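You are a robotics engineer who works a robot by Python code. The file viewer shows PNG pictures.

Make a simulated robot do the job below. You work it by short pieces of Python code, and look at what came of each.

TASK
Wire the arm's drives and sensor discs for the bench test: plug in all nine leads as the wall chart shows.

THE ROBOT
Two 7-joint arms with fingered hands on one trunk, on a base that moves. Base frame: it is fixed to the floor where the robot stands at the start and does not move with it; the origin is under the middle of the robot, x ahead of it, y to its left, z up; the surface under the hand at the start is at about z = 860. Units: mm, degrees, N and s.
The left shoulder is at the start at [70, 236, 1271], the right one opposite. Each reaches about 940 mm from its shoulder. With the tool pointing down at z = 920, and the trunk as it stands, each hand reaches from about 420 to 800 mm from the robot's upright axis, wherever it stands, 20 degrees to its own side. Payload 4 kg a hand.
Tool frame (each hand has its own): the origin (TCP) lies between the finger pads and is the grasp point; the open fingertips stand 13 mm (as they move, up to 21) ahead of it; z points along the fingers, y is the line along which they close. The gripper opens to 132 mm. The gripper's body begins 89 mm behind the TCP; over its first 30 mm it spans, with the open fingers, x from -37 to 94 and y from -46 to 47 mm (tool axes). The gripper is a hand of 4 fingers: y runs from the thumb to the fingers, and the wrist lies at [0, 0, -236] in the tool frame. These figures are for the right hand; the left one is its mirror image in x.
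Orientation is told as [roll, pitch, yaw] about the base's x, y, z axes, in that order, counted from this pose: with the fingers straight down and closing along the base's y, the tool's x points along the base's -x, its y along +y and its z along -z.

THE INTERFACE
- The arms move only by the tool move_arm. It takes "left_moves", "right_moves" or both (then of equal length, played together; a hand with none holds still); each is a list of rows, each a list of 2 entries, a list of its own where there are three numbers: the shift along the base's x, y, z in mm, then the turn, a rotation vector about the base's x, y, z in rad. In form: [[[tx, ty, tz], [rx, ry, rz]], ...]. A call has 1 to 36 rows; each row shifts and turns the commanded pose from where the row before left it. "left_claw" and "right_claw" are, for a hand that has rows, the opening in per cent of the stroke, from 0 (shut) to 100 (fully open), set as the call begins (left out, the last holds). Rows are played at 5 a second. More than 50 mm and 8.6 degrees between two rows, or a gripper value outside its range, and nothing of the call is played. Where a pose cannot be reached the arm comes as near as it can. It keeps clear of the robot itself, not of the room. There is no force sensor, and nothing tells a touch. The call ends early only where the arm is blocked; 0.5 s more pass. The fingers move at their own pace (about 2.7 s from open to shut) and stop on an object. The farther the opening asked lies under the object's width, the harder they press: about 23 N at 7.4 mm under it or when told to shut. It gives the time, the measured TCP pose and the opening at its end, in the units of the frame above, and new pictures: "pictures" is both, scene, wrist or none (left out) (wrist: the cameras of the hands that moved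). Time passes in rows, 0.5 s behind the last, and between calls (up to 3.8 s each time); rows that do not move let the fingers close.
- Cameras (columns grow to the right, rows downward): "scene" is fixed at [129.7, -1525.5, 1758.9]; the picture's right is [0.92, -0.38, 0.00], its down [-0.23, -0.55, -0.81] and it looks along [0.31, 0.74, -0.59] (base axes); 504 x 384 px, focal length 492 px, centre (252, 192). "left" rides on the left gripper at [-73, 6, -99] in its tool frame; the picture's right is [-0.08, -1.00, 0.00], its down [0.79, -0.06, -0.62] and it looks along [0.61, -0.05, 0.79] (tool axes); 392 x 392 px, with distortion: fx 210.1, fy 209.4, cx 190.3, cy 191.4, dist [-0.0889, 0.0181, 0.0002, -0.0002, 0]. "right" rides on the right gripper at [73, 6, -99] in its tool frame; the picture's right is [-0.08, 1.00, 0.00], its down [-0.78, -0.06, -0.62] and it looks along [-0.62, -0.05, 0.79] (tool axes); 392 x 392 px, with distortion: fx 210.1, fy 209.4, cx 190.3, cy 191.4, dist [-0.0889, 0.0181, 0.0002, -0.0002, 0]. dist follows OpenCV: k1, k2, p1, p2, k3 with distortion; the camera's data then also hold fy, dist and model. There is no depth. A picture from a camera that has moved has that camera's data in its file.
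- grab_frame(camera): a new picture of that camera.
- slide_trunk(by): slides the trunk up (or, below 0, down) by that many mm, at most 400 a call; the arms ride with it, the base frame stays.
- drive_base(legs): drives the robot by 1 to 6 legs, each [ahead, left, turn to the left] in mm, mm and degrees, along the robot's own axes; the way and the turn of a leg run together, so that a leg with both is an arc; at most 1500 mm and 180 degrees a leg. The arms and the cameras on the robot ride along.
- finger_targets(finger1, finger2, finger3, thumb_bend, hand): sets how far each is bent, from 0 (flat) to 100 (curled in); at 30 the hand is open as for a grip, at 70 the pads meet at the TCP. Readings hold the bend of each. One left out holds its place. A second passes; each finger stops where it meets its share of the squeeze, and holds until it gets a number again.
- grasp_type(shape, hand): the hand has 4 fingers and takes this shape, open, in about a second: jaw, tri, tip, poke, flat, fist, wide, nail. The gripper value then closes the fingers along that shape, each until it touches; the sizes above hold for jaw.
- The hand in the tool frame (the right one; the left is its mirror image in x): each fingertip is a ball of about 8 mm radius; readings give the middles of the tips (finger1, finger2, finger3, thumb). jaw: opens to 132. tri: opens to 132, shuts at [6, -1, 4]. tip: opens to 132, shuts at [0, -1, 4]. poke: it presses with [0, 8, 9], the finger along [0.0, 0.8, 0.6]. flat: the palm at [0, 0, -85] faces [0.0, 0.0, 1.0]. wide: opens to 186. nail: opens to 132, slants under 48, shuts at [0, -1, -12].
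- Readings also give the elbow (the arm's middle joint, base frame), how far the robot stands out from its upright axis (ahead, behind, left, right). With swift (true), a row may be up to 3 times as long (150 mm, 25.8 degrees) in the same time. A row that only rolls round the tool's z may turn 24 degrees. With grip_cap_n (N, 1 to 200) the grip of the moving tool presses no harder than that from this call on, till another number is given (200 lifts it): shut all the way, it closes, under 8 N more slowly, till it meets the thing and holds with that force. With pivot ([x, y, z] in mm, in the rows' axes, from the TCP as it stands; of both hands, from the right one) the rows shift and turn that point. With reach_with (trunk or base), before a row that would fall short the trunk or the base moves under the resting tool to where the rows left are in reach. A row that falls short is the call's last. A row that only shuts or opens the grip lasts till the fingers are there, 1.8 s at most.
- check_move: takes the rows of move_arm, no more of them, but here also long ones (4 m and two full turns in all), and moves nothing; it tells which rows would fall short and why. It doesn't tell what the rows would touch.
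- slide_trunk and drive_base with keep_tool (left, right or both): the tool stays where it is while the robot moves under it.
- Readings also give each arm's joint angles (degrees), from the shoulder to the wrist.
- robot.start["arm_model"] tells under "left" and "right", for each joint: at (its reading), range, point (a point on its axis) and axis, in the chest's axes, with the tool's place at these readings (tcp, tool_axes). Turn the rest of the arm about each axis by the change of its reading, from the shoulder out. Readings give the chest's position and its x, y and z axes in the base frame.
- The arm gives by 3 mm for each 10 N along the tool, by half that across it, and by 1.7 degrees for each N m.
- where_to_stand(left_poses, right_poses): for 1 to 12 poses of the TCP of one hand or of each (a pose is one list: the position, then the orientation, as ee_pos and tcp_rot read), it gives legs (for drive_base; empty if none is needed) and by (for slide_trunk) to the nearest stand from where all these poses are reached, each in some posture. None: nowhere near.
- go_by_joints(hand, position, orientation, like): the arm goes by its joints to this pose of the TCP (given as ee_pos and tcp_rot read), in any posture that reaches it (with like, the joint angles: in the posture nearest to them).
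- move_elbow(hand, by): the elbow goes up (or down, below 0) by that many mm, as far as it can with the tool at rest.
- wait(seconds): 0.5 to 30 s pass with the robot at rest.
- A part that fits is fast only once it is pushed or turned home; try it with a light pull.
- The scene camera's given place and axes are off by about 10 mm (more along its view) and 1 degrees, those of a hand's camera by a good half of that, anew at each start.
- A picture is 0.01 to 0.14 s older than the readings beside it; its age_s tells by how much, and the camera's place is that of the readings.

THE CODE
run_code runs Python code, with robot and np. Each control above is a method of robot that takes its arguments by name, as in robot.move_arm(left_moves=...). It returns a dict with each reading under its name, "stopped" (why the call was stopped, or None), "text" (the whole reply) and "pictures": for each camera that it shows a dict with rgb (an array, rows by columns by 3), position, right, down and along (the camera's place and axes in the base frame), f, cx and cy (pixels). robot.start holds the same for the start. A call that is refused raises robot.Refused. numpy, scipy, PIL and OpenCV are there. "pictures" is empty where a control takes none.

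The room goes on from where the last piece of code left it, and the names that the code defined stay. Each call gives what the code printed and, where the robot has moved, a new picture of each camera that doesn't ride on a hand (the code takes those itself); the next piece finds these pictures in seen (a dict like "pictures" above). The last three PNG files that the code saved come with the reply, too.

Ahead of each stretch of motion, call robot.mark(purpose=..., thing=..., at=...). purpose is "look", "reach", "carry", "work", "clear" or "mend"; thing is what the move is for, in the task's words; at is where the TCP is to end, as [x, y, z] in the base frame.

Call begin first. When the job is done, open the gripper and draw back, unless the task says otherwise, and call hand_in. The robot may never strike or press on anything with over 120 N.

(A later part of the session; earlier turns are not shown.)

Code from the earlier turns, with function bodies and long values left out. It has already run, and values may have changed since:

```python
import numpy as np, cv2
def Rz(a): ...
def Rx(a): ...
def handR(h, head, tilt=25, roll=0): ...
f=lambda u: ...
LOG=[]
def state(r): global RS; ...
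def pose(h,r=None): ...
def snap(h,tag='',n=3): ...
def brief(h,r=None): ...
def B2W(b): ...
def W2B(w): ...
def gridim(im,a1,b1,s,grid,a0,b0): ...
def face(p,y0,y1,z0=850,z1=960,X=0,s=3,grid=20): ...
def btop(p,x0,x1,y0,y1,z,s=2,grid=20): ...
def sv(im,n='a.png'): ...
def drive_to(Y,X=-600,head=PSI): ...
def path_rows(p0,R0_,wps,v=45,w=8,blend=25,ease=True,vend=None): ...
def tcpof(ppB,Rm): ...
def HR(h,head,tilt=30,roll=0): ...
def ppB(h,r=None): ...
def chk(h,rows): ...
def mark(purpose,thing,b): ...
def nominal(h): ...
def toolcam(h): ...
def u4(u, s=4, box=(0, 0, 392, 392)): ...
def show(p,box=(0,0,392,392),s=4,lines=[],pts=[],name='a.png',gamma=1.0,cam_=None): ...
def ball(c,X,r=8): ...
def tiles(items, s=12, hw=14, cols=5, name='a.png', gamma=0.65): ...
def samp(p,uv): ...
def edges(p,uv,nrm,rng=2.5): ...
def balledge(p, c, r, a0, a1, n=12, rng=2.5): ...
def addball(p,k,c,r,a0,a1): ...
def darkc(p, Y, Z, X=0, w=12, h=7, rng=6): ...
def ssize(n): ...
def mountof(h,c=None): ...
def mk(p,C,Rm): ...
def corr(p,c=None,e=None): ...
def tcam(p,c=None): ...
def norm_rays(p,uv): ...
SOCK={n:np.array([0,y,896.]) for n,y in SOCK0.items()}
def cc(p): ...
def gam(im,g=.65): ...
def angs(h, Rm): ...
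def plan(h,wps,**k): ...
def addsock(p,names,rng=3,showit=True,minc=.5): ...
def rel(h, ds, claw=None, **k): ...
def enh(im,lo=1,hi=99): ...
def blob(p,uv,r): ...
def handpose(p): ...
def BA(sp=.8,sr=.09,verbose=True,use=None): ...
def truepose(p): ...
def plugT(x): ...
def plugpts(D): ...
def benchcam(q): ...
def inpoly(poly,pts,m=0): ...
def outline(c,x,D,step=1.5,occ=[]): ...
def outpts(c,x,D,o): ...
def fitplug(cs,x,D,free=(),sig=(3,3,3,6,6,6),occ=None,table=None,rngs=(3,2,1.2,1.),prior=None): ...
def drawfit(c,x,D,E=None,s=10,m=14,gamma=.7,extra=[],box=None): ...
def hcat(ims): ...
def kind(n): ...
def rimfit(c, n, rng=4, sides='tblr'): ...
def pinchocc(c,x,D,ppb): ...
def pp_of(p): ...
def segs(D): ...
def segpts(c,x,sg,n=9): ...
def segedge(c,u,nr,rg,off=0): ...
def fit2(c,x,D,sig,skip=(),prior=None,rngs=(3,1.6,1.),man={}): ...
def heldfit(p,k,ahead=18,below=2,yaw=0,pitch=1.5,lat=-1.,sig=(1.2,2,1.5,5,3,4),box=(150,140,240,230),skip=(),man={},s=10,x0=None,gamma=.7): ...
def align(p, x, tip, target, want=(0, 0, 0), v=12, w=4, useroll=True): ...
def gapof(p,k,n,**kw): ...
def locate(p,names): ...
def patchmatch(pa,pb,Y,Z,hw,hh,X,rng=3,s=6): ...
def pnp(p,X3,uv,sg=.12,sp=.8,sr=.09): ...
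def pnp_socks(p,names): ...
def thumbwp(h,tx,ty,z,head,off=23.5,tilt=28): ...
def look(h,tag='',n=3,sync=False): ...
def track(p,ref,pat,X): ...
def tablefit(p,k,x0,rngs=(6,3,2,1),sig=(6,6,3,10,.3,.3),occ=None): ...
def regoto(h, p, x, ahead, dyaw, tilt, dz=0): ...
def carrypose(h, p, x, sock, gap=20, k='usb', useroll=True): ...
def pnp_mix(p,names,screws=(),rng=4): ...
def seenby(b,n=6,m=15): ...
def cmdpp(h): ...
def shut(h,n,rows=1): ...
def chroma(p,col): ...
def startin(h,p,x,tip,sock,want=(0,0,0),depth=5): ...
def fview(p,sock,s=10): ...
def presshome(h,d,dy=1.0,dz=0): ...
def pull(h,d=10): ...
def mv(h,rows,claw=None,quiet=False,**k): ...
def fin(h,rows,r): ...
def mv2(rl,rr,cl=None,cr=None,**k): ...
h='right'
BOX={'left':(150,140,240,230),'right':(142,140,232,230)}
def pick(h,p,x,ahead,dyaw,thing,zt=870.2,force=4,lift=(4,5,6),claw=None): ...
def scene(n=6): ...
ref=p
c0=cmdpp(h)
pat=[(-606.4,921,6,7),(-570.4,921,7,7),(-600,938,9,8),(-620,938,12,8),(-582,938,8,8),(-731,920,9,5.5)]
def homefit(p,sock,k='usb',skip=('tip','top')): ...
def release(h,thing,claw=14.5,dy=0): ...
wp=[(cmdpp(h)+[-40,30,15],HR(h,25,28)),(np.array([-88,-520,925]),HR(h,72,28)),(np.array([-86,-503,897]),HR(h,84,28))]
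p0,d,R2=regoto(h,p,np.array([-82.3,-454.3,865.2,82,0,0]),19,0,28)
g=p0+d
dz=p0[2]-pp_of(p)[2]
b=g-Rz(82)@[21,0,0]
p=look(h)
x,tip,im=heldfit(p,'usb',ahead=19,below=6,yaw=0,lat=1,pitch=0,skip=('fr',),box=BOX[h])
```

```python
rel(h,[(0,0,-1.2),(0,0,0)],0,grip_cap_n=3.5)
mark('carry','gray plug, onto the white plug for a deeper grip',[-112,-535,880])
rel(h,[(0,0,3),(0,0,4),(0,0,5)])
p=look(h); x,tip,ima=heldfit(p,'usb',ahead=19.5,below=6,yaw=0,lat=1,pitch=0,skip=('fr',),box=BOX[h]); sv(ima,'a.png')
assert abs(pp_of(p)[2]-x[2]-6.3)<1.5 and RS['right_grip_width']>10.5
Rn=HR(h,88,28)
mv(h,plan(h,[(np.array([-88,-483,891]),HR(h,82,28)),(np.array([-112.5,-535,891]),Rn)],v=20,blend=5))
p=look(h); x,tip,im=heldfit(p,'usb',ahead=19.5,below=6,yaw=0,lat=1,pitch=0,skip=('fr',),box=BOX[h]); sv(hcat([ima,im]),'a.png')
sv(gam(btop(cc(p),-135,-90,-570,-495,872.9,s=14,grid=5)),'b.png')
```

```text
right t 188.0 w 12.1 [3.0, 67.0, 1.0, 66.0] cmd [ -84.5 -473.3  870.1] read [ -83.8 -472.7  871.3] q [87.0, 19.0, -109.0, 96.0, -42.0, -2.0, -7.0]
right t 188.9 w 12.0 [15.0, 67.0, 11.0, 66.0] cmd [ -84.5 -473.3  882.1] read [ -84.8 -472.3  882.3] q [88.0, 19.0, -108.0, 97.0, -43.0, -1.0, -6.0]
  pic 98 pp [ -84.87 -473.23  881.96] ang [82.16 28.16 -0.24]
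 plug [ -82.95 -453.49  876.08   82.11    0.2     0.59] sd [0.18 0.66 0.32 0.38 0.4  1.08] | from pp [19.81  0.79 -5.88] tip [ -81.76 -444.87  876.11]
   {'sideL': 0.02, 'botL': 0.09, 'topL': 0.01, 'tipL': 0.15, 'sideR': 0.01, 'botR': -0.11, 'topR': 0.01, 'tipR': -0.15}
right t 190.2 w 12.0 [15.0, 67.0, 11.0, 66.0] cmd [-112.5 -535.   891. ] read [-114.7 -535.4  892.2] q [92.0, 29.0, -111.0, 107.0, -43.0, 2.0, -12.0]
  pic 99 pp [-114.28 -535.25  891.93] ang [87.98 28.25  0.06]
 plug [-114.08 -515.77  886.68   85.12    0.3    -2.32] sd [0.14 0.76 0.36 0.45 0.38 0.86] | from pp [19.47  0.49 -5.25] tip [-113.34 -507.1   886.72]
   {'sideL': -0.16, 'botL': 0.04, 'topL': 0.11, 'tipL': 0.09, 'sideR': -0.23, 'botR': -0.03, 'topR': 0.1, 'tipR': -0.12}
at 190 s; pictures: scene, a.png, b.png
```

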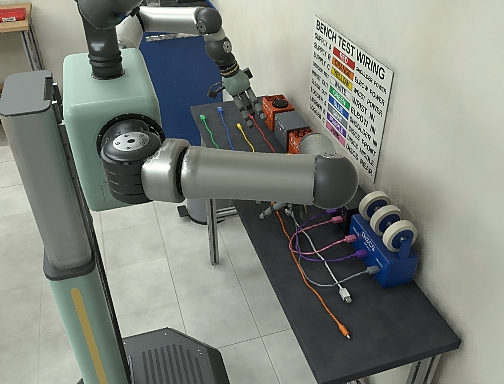

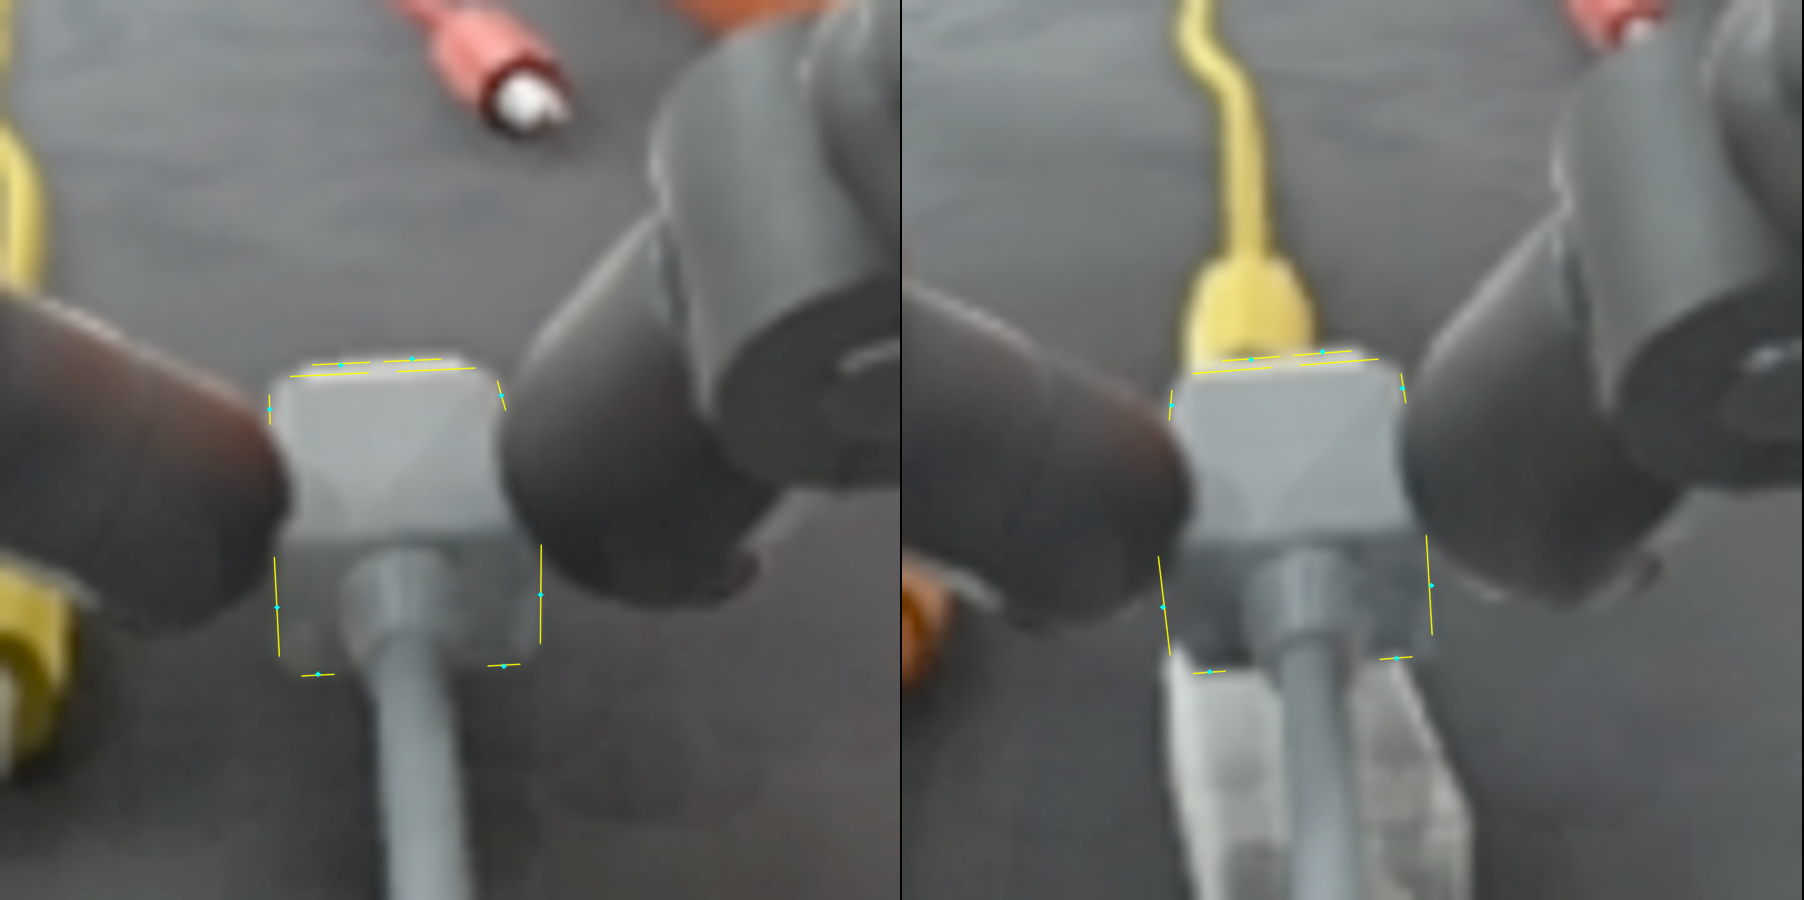

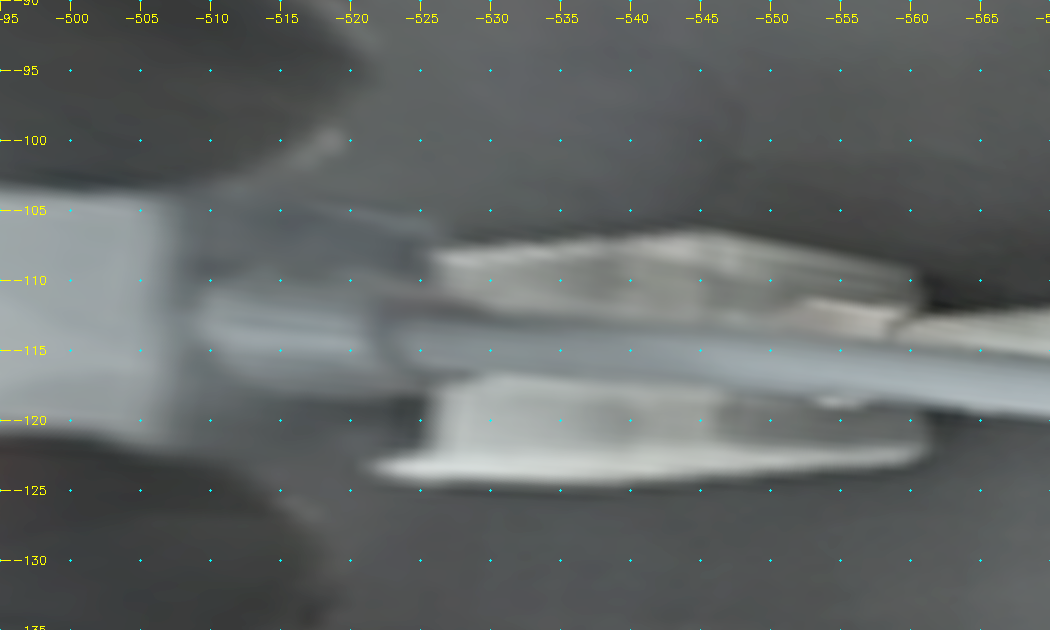

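```python
rel(h,[(0,0,-5),(0,0,-2.5),(0,0,-2.2),(0,0,-2)])
rel(h,[(0,0,0),(0,0,0)],0,grip_cap_n=25)
mark('carry','gray lead plug to LOGGER A',SOCK['A']+[-50,0,3])
rel(h,[(0,0,8),(-1,-1,9),(-2,-2,9)])
r=state(robot.finger_targets(hand=h,finger1=0,finger3=0)); print(r[h+'_bend'],r[h+'_fingertips'])
p=look(h); x,tip,im=heldfit(p,'usb',ahead=19.8,below=2,yaw=-2,lat=.7,pitch=0,skip=('fr',),sig=(.7,1.2,1.5,3,2,3),box=BOX[h]); sv(im,'a.png')
```

```text
right t 191.3 w 12.1 [15.0, 67.0, 11.0, 66.0] cmd [-112.5 -535.   879.3] read [-113.5 -533.6  880.8] q [91.0, 29.0, -111.0, 106.0, -42.0, 1.0, -13.0]
right t 192.2 w 12.1 [22.0, 68.0, 14.0, 66.0] cmd [-112.5 -535.   879.3] read [-113.5 -534.1  880.4] q [91.0, 29.0, -111.0, 106.0, -42.0, 1.0, -13.0]
right t 193.3 w 12.3 [27.0, 67.0, 17.0, 66.0] cmd [-115.5 -538.   905.3] read [-116.2 -536.2  903.7] q [93.0, 30.0, -110.0, 108.0, -44.0, 2.0, -11.0]
[0.0, 67.0, 1.0, 66.0] [[22.7, 102.6, -12.8], [-0.1, 13.2, 5.0], [-23.5, 103.5, -13.0], [-0.1, -15.2, 2.8]]
  pic 100 pp [-117.49 -536.35  903.93] ang [88.04 28.22  0.04]
 plug [-117.59 -514.61  900.58   88.4     1.28    0.49] sd [0.21 1.19 0.53 1.34 0.49 1.1 ] | from pp [21.73  0.84 -3.35] tip [-117.35 -505.91  900.77]
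   {'sideL': 0.94, 'botL': -0.04, 'topL': 0.15, 'tipL': -0.04, 'sideR': 0.98, 'botR': 0.03, 'topR': 0.17, 'tipR': 0.02}
at 194 s; pictures: scene, a.png
```

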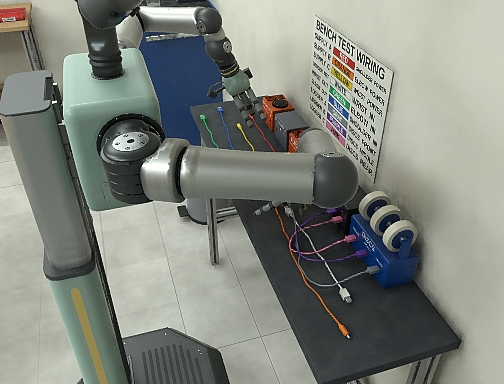

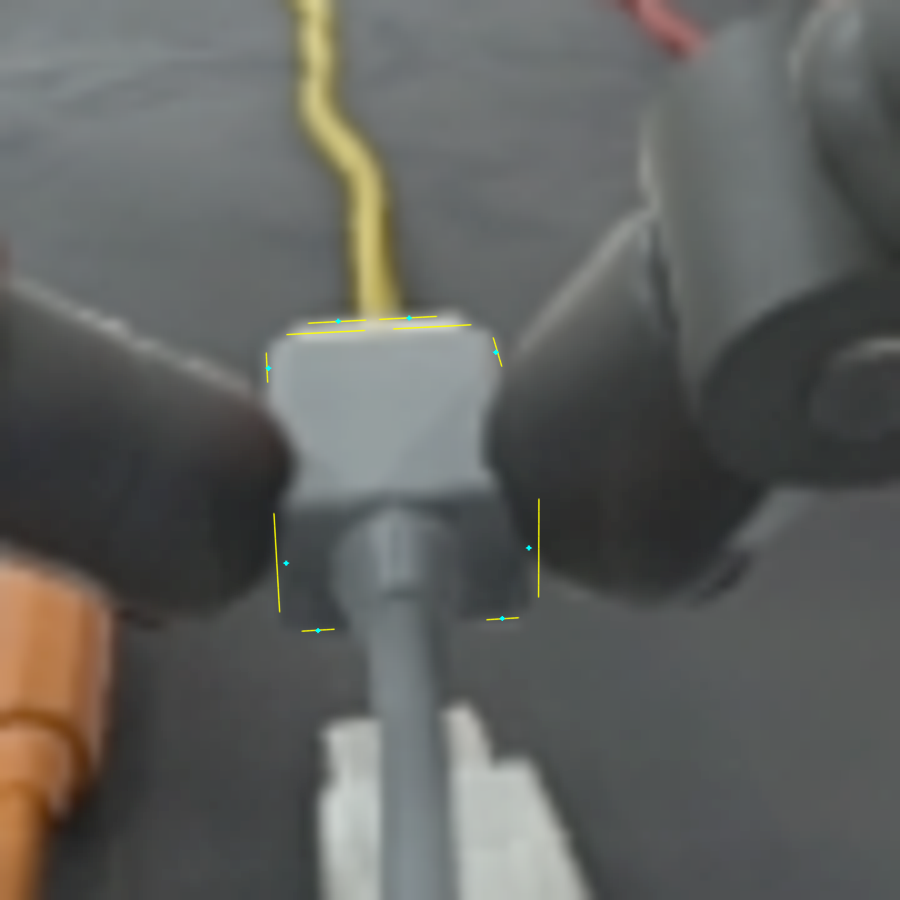

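```python
x,tip,im=heldfit(p,'usb',ahead=20.5,below=2.7,yaw=-1,lat=.7,pitch=0,skip=('fr','side'),sig=(.7,1.2,1.5,1,2,3),box=BOX[h])
g,R2=carrypose(h,p,x,'A',gap=20); print(g,angs(h,R2))
rows=plan(h,[(np.array([-120,-548,918]),HR(h,62,28)),(np.array([-105,-563,918]),HR(h,20,28)),(g+[-18,0,8],R2),(g,R2)],v=28,w=7.5)
assert abs(angs(h,R2)[2])<5 and 'every row' in chk(h,rows)
mv(h,rows)
p=look(h); pnp_mix(p,['A','NET','WR_IN'],[])
x,tip,im=heldfit(p,'usb',ahead=20.5,below=2.7,yaw=-1,lat=.7,pitch=0,sig=(.8,1.2,1.5,3,2,3),box=BOX[h]); sv(im,'b.png'); sv(show(p,s=3,gamma=.75,name=None),'a.png')
```

```text
plug [-117.51 -515.21  900.85   87.17    0.96   -0.  ] sd [0.18 0.78 0.35 0.98 0.37 0.96] | from pp [21.13  0.74 -3.07] tip [-117.08 -506.52  901.  ]
   {'botL': -0.05, 'topL': 0.23, 'tipL': -0.07, 'botR': 0.05, 'topR': 0.27, 'tipR': 0.03}
[ -51.91396844 -571.42867844  903.6190337 ] [ 0.86398313 27.2664334   0.05474842]
14 every row is in reach
right fingertips at the last pose, as now bent (base frame): [[676.0, -460.0, 909.0], [699.0, -551.0, 903.0], [717.0, -462.0, 930.0], [696.0, -579.0, 905.0]]
right t 197.7 w 107.0 [0.0, 67.0, 1.0, 66.0] cmd [ -51.9 -571.4  903.6] read [ -52.3 -571.   905. ] q [98.0, 11.0, -114.0, 106.0, -68.0, -26.0, 93.0]
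  pic 101 pp [ -52.95 -571.39  904.15] ang [ 1.   27.38 -0.16]
  pnp {'A': [-0.01, -0.0], 'WR_IN': [-0.03, 0.03]} sd [0.37 0.17 0.2 ] pp [ -52.4  -572.32  904.49]
 plug [ -31.32 -571.41  900.76   -0.82    1.52   -1.1 ] sd [0.62 0.12 0.29 0.37 0.35 0.87] | from pp [21.09  0.54 -3.73] tip [ -22.62 -571.54  900.99]
   {'sideL': 0.12, 'botL': 0.04, 'topL': -0.01, 'tipL': 0.01, 'frL': 0.71, 'sideR': 0.14, 'botR': -0.01, 'topR': -0.02, 'tipR': -0.11, 'frR': 0.29}
at 198 s; pictures: scene, b.png, a.png
```

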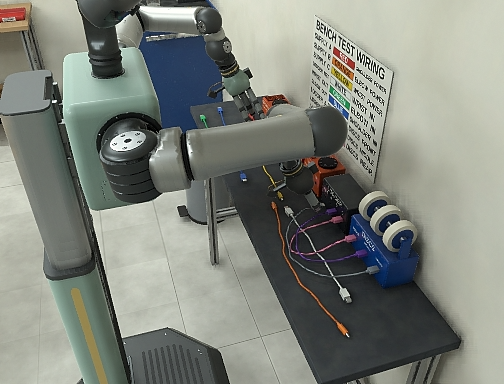

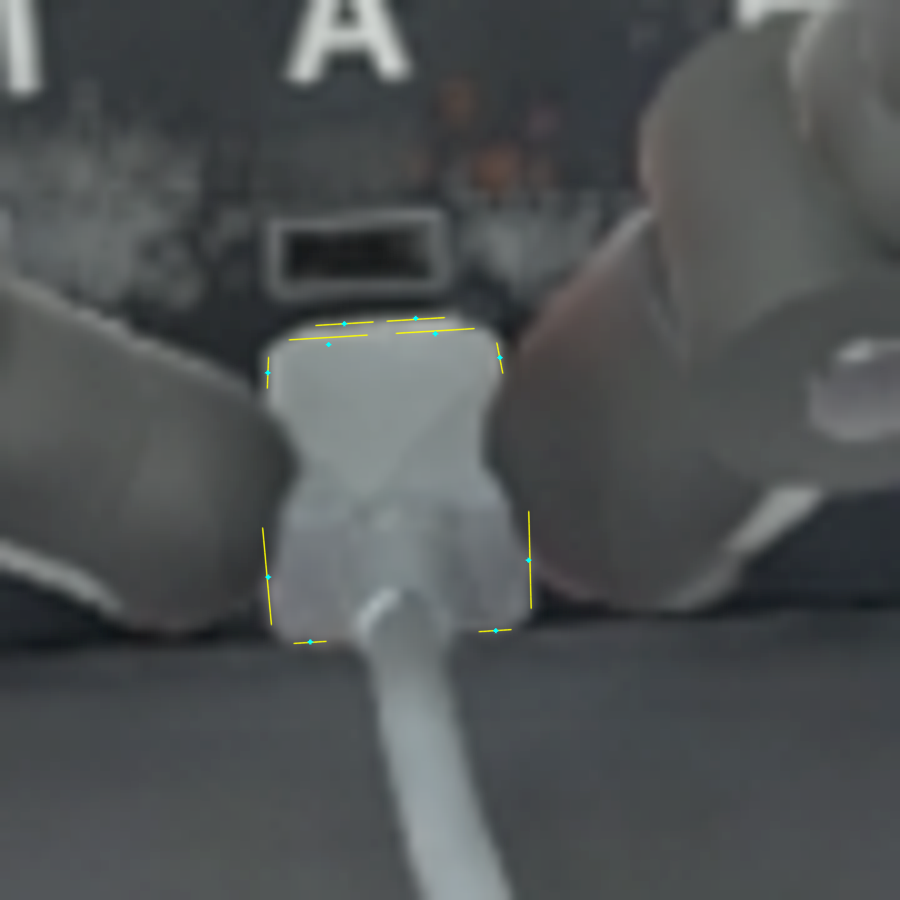

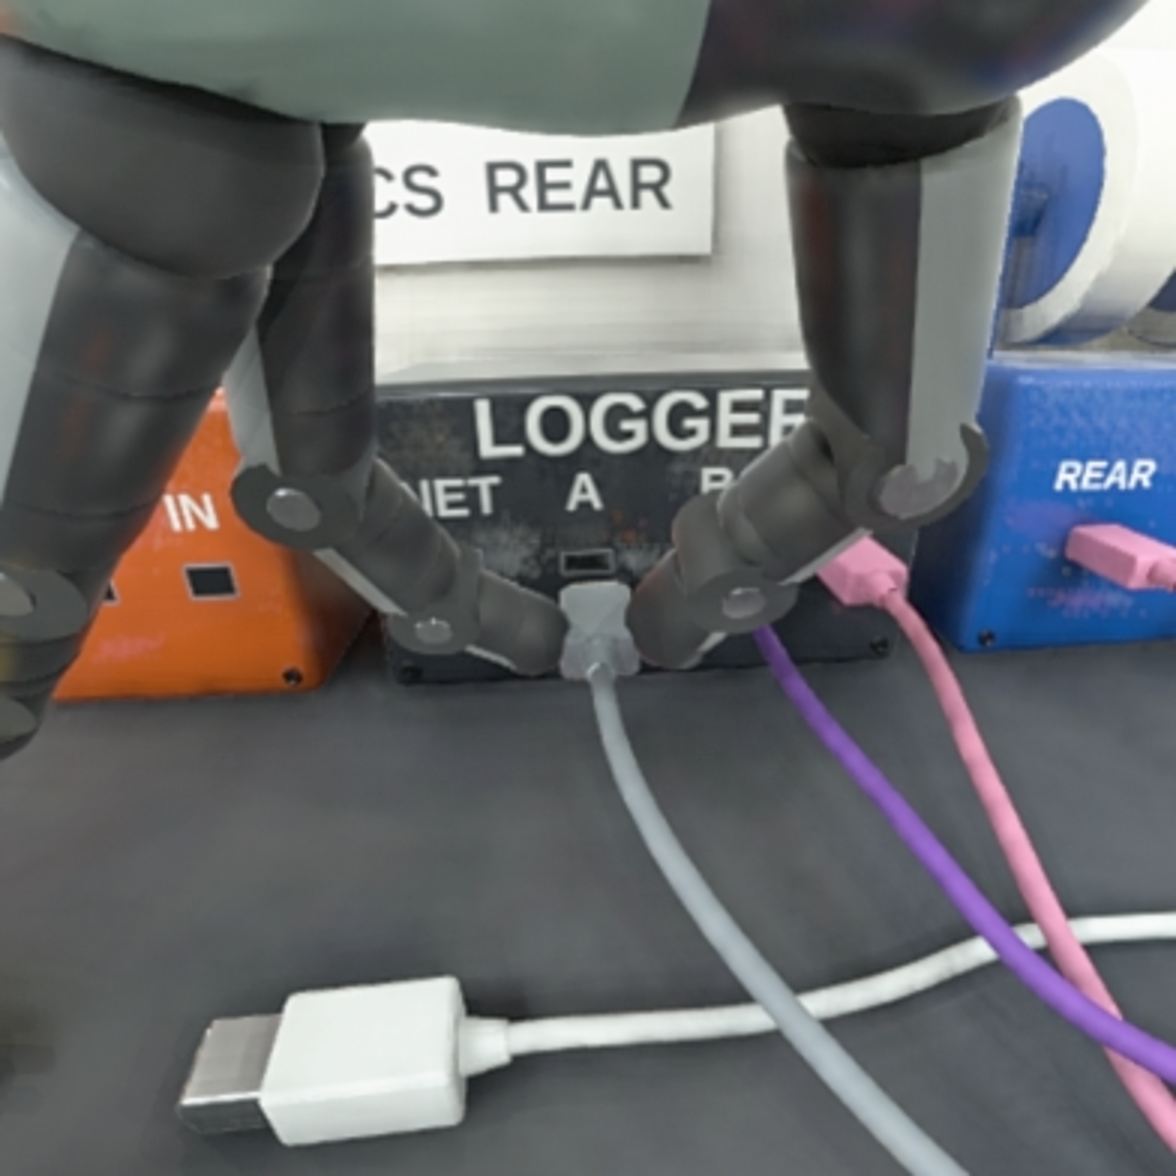

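```python
mark('work','gray lead plug into LOGGER A',SOCK['A']+[-21,0,3])
ref=p; c0=cmdpp(h)
startin(h,p,x,tip-[0,0,.3],'A',want=(-.3,.7,-.3))
pat=[(-570.4,921,7,7),(-560,938,12,8),(-585,938,12,8),(-464,920,8,6),(-723.5,920,16,5.5),(-464.1,900.2,9,7)]
p=look(h); track(p,ref,pat,-2.1)
print('moved',(pp_of(p)-pp_of(ref)).round(2),'cmd',(cmdpp(h)-c0).round(2))
x,tip,im=heldfit(p,'usb',ahead=20.7,below=3.4,yaw=-1.5,lat=.5,pitch=1,sig=(.8,1.2,1.5,3,2,3),skip=('tip',),box=BOX[h])
sv(hcat([im,fview(p,'A')]),'b.png')
```

```text
tip shift [16.47  1.17 -0.5 ] turn [0.8  0.81 0.53]
right t 199.6 w 107.0 [0.0, 67.0, 1.0, 66.0] cmd [ -26.4 -570.6  903.5] read [ -29.6 -569.1  904.6] q [97.0, 12.0, -113.0, 102.0, -65.0, -24.0, 87.0]
  pic 102 pp [ -30.13 -570.22  903.5 ] ang [ 1.57 26.36  0.84]
  tracked 4 rms 0.02 pp [ -29.55 -571.33  904.25]
moved [22.85  0.98 -0.25] cmd [25.54  0.84 -0.09]
 plug [  -8.16 -570.18  900.29   -0.2     1.72   -0.23] sd [0.69 0.12 0.33 0.43 0.7  0.9 ] | from pp [21.42  0.58 -3.96] tip [   0.54 -570.21  900.55]
   {'sideL': 0.21, 'botL': -0.02, 'topL': -0.03, 'frL': -0.08, 'sideR': 0.23, 'botR': 0.01, 'topR': -0.04, 'frR': 0.1}
at 200 s; pictures: scene, b.png
```

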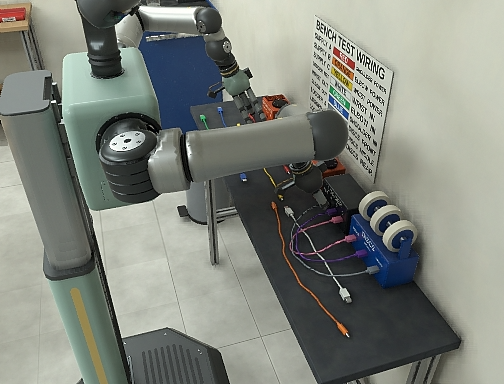

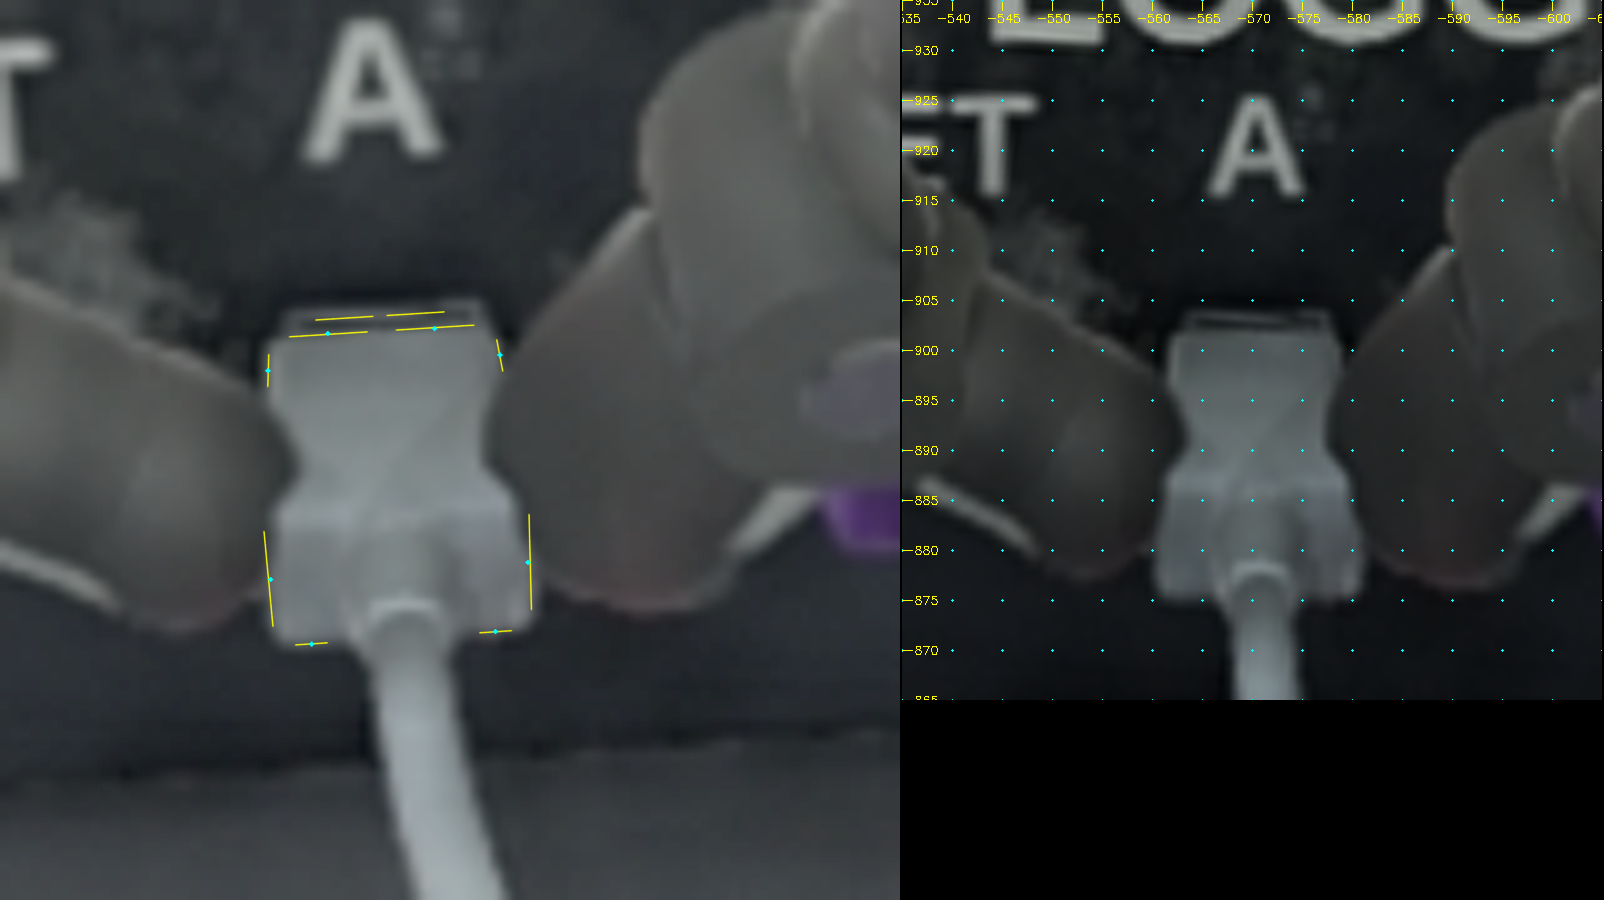

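```python
presshome(h,13.2,dz=0)
p=look(h); track(p,ref,pat,-2.1)
print('moved',(pp_of(p)-pp_of(ref)).round(2),'cmd',(cmdpp(h)-c0).round(2))
x,tip,im=homefit(p,'A'); sv(hcat([im,fview(p,'A')]),'b.png')
```

```text
right t 201.5 w 106.9 [0.0, 67.0, 1.0, 66.0] cmd [ -13.2 -571.6  903.5] read [ -20.9 -569.8  904.2] q [97.0, 12.0, -113.0, 100.0, -64.0, -23.0, 84.0]
  pic 103 pp [ -20.48 -569.88  903.36] ang [ 1.81 26.14  0.87]
  tracked 4 rms 0.02 pp [ -19.78 -571.64  903.84]
moved [32.62  0.68 -0.66] cmd [38.74 -0.16 -0.09]
 plug [  -1.85 -570.47  900.25   -0.18    1.     -0.07] sd [0.5  0.8  0.15 1.88 0.76 1.38] | from pp [17.96  0.61 -3.59] tip [   6.85 -570.5   900.4 ]
   {'sideL': -0.11, 'botL': 0.02, 'frL': 0.02, 'sideR': -0.11, 'botR': -0.02, 'frR': -0.26}
at 202 s; pictures: scene, b.png
```

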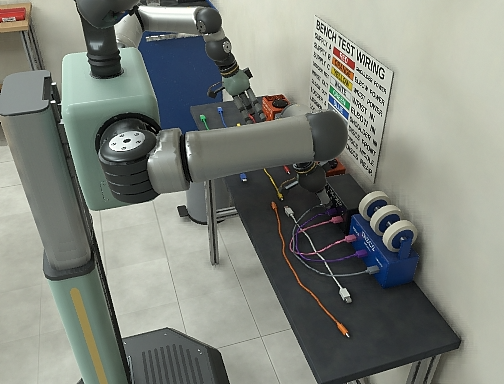

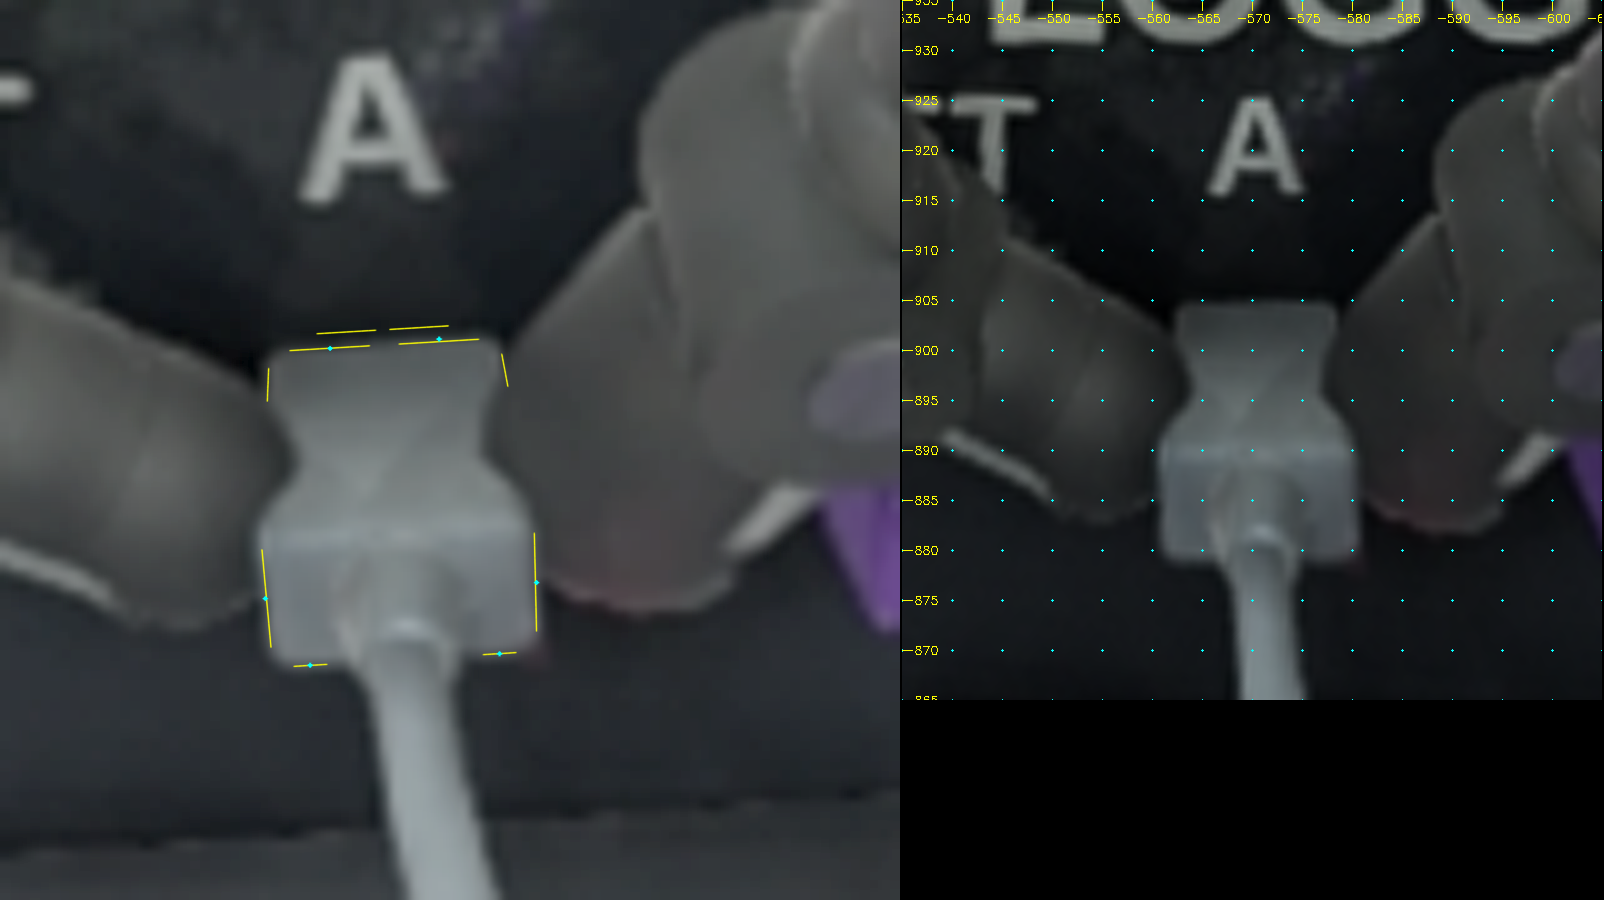

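```python
rel(h,[(1,0,.3),(1,0,-.3),(0,0,0),(-3.8,0,0),(-3.8,.5,0),(-3.2,.5,0),(0,0,0)])
p=look(h); track(p,ref,pat,-2.1)
print('moved',(pp_of(p)-pp_of(ref)).round(2),'cmd',(cmdpp(h)-c0).round(2))
x,tip,im=homefit(p,'A'); sv(hcat([im,fview(p,'A')]),'b.png')
sc_=scene(); sv(gam(btop(sc_,-260,0,-1050,-400,866,s=2.4,grid=20)),'a.png')
```

```text
right t 203.0 w 107.4 [0.0, 67.0, 3.0, 66.0] cmd [ -22.  -570.6  903.5] read [ -21.4 -571.8  902.8] q [97.0, 12.0, -113.0, 101.0, -65.0, -24.0, 85.0]
  pic 104 pp [ -21.17 -571.14  902.52] ang [ 1.65 26.65  0.94]
  tracked 4 rms 0.02 pp [ -21.01 -571.65  904.15]
moved [31.39  0.66 -0.35] cmd [29.94  0.84 -0.09]
 plug [  -1.68 -570.2   900.23    0.49    1.96   -1.27] sd [0.49 0.81 0.14 1.91 0.73 1.39] | from pp [19.36  0.9  -3.91] tip [   7.01 -570.12  900.53]
   {'sideL': -0.06, 'botL': -0.02, 'frL': -0.1, 'sideR': -0.06, 'botR': 0.01, 'frR': -0.07}
at 203 s; pictures: scene, b.png, a.png
```

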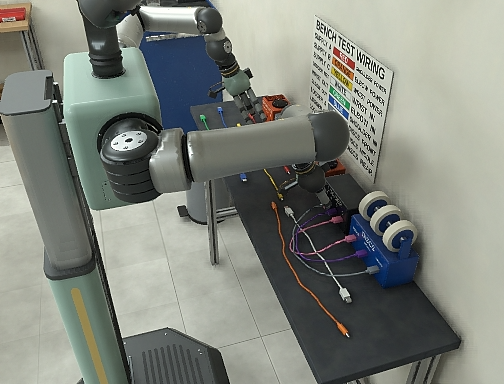

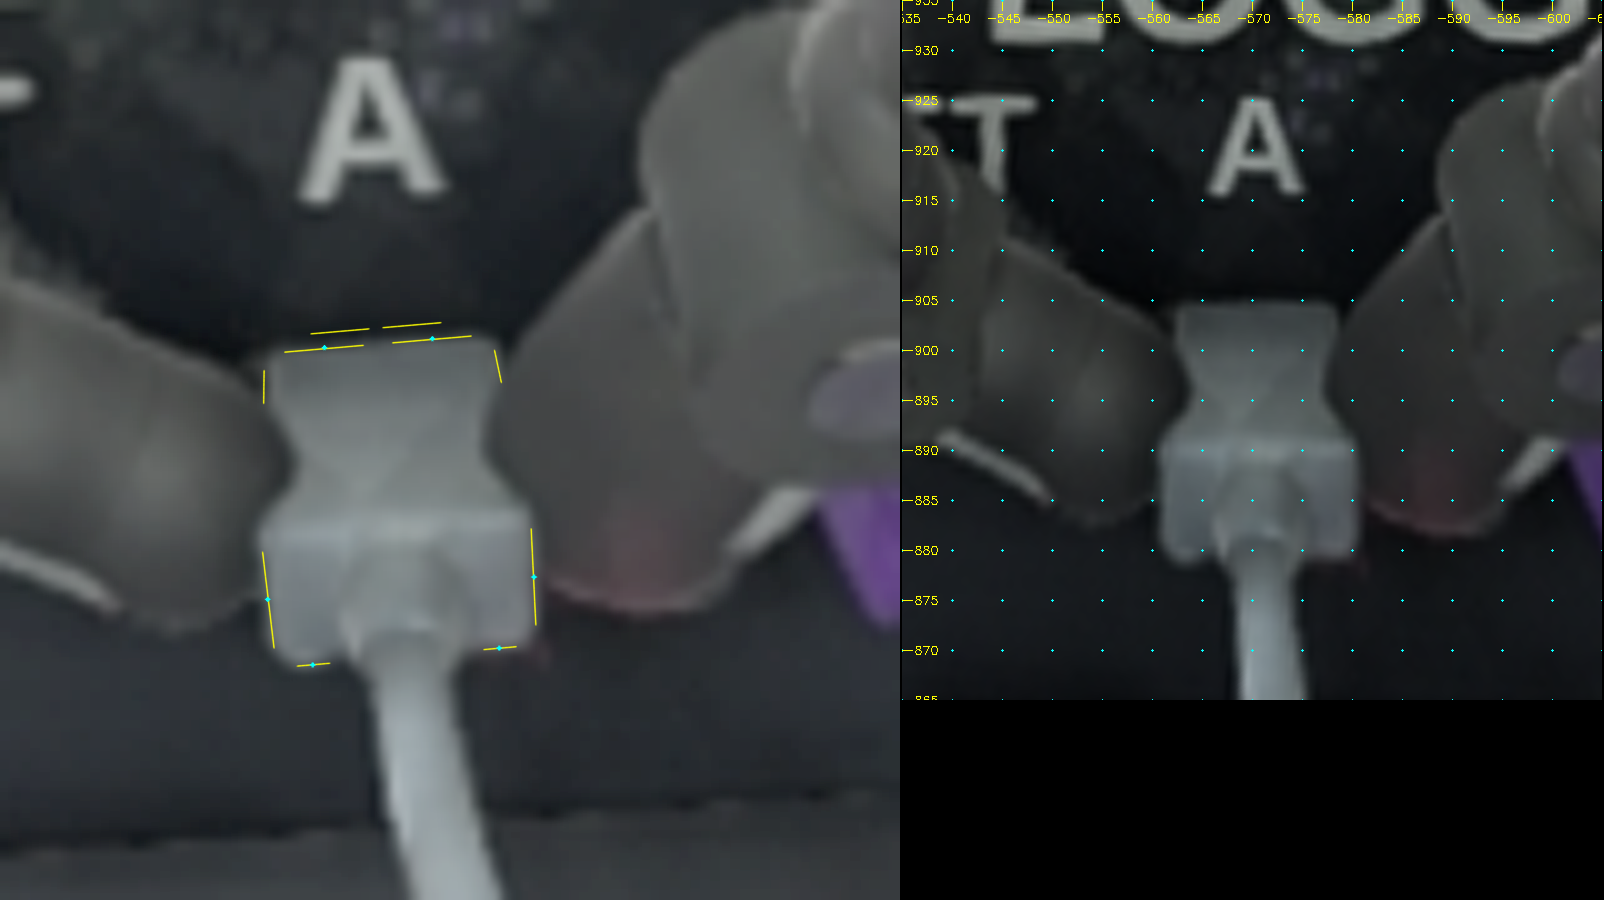

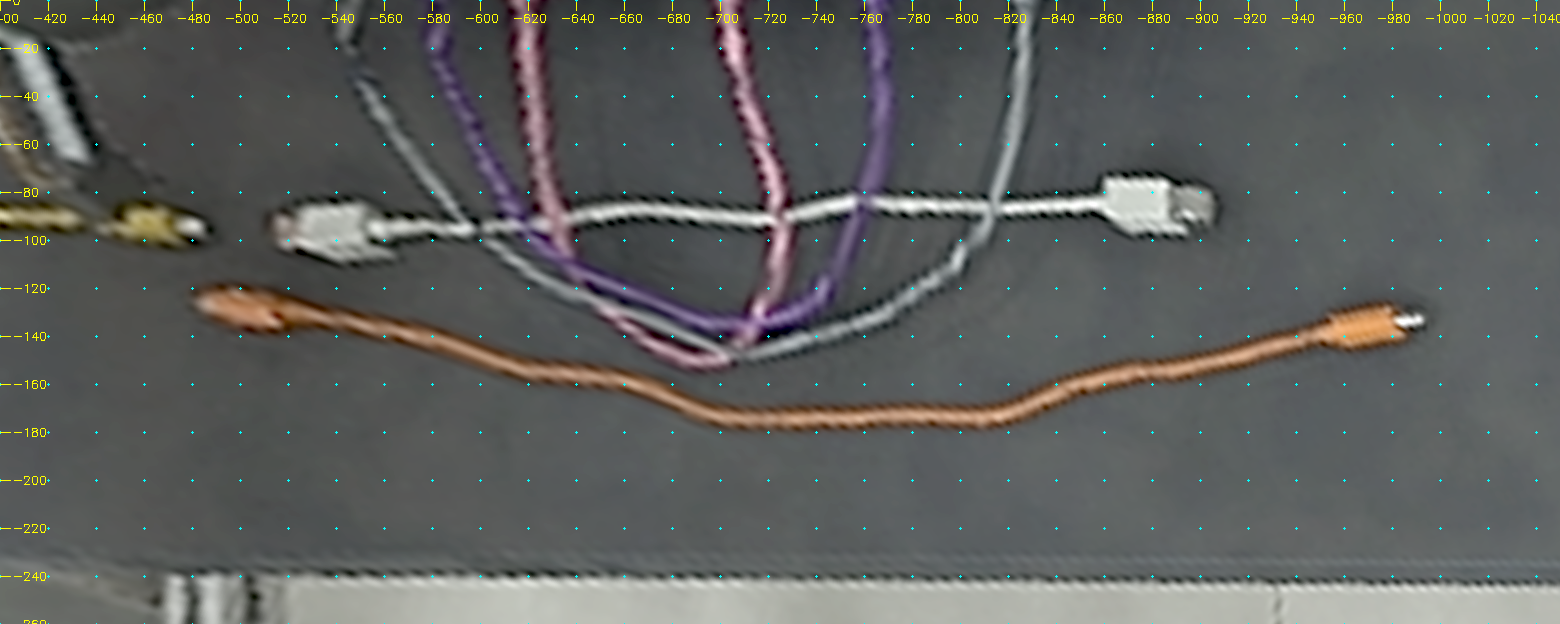

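```python
release(h,'gray lead plug in LOGGER A')
wp=[(cmdpp(h)+[-55,20,12],HR(h,28,28)),(np.array([-143,-535,922]),HR(h,72,28)),(np.array([-147,-522,897]),HR(h,82,28))]
mark('reach','orange lead, left plug',wp[-1][0])
mv(h,plan(h,wp),13)
p=look(h); pnp_mix(p,['WR_P','EL_IN','EL_OUT','WR_OUT','WR_IN','NET'],[])
sv(show(p,s=3,gamma=.75,name=None),'a.png')
sv(gam(btop(cc(p),-170,-100,-550,-440,866.6,s=12,grid=5)),'b.png'); print(cmdpp(h)-pp_of(p))
sv(hcat([show(LOG[76],(228,45,288,125),11,name=None,gamma=.7),show(LOG[80],(215,130,275,210),11,name=None,gamma=.7)]),'c.png')
```

```text
right t 204.2 w 19.3 [0.0, 65.0, 3.0, 64.0] cmd [ -36.  -570.6  929.5] read [ -37.1 -570.8  930.4] q [100.0, 13.0, -111.0, 105.0, -68.0, -22.0, 90.0]
right t 207.0 w 16.2 [1.0, 65.0, 1.0, 65.0] cmd [-147. -522.  897.] read [-147.3 -522.1  896.6] q [98.0, 26.0, -117.0, 115.0, -38.0, -5.0, 1.0]
  pic 105 pp [-147.48 -521.75  897.21] ang [82.11 27.74 -0.06]
  pnp {'EL_OUT': [-0.0, -0.27], 'WR_IN': [-0.08, 0.14]} sd [0.67 0.57 0.35] pp [-146.12 -522.49  897.43]
[-0.88018632  0.49432921 -0.42973218]
at 207 s; pictures: scene, a.png, b.png, c.png
```

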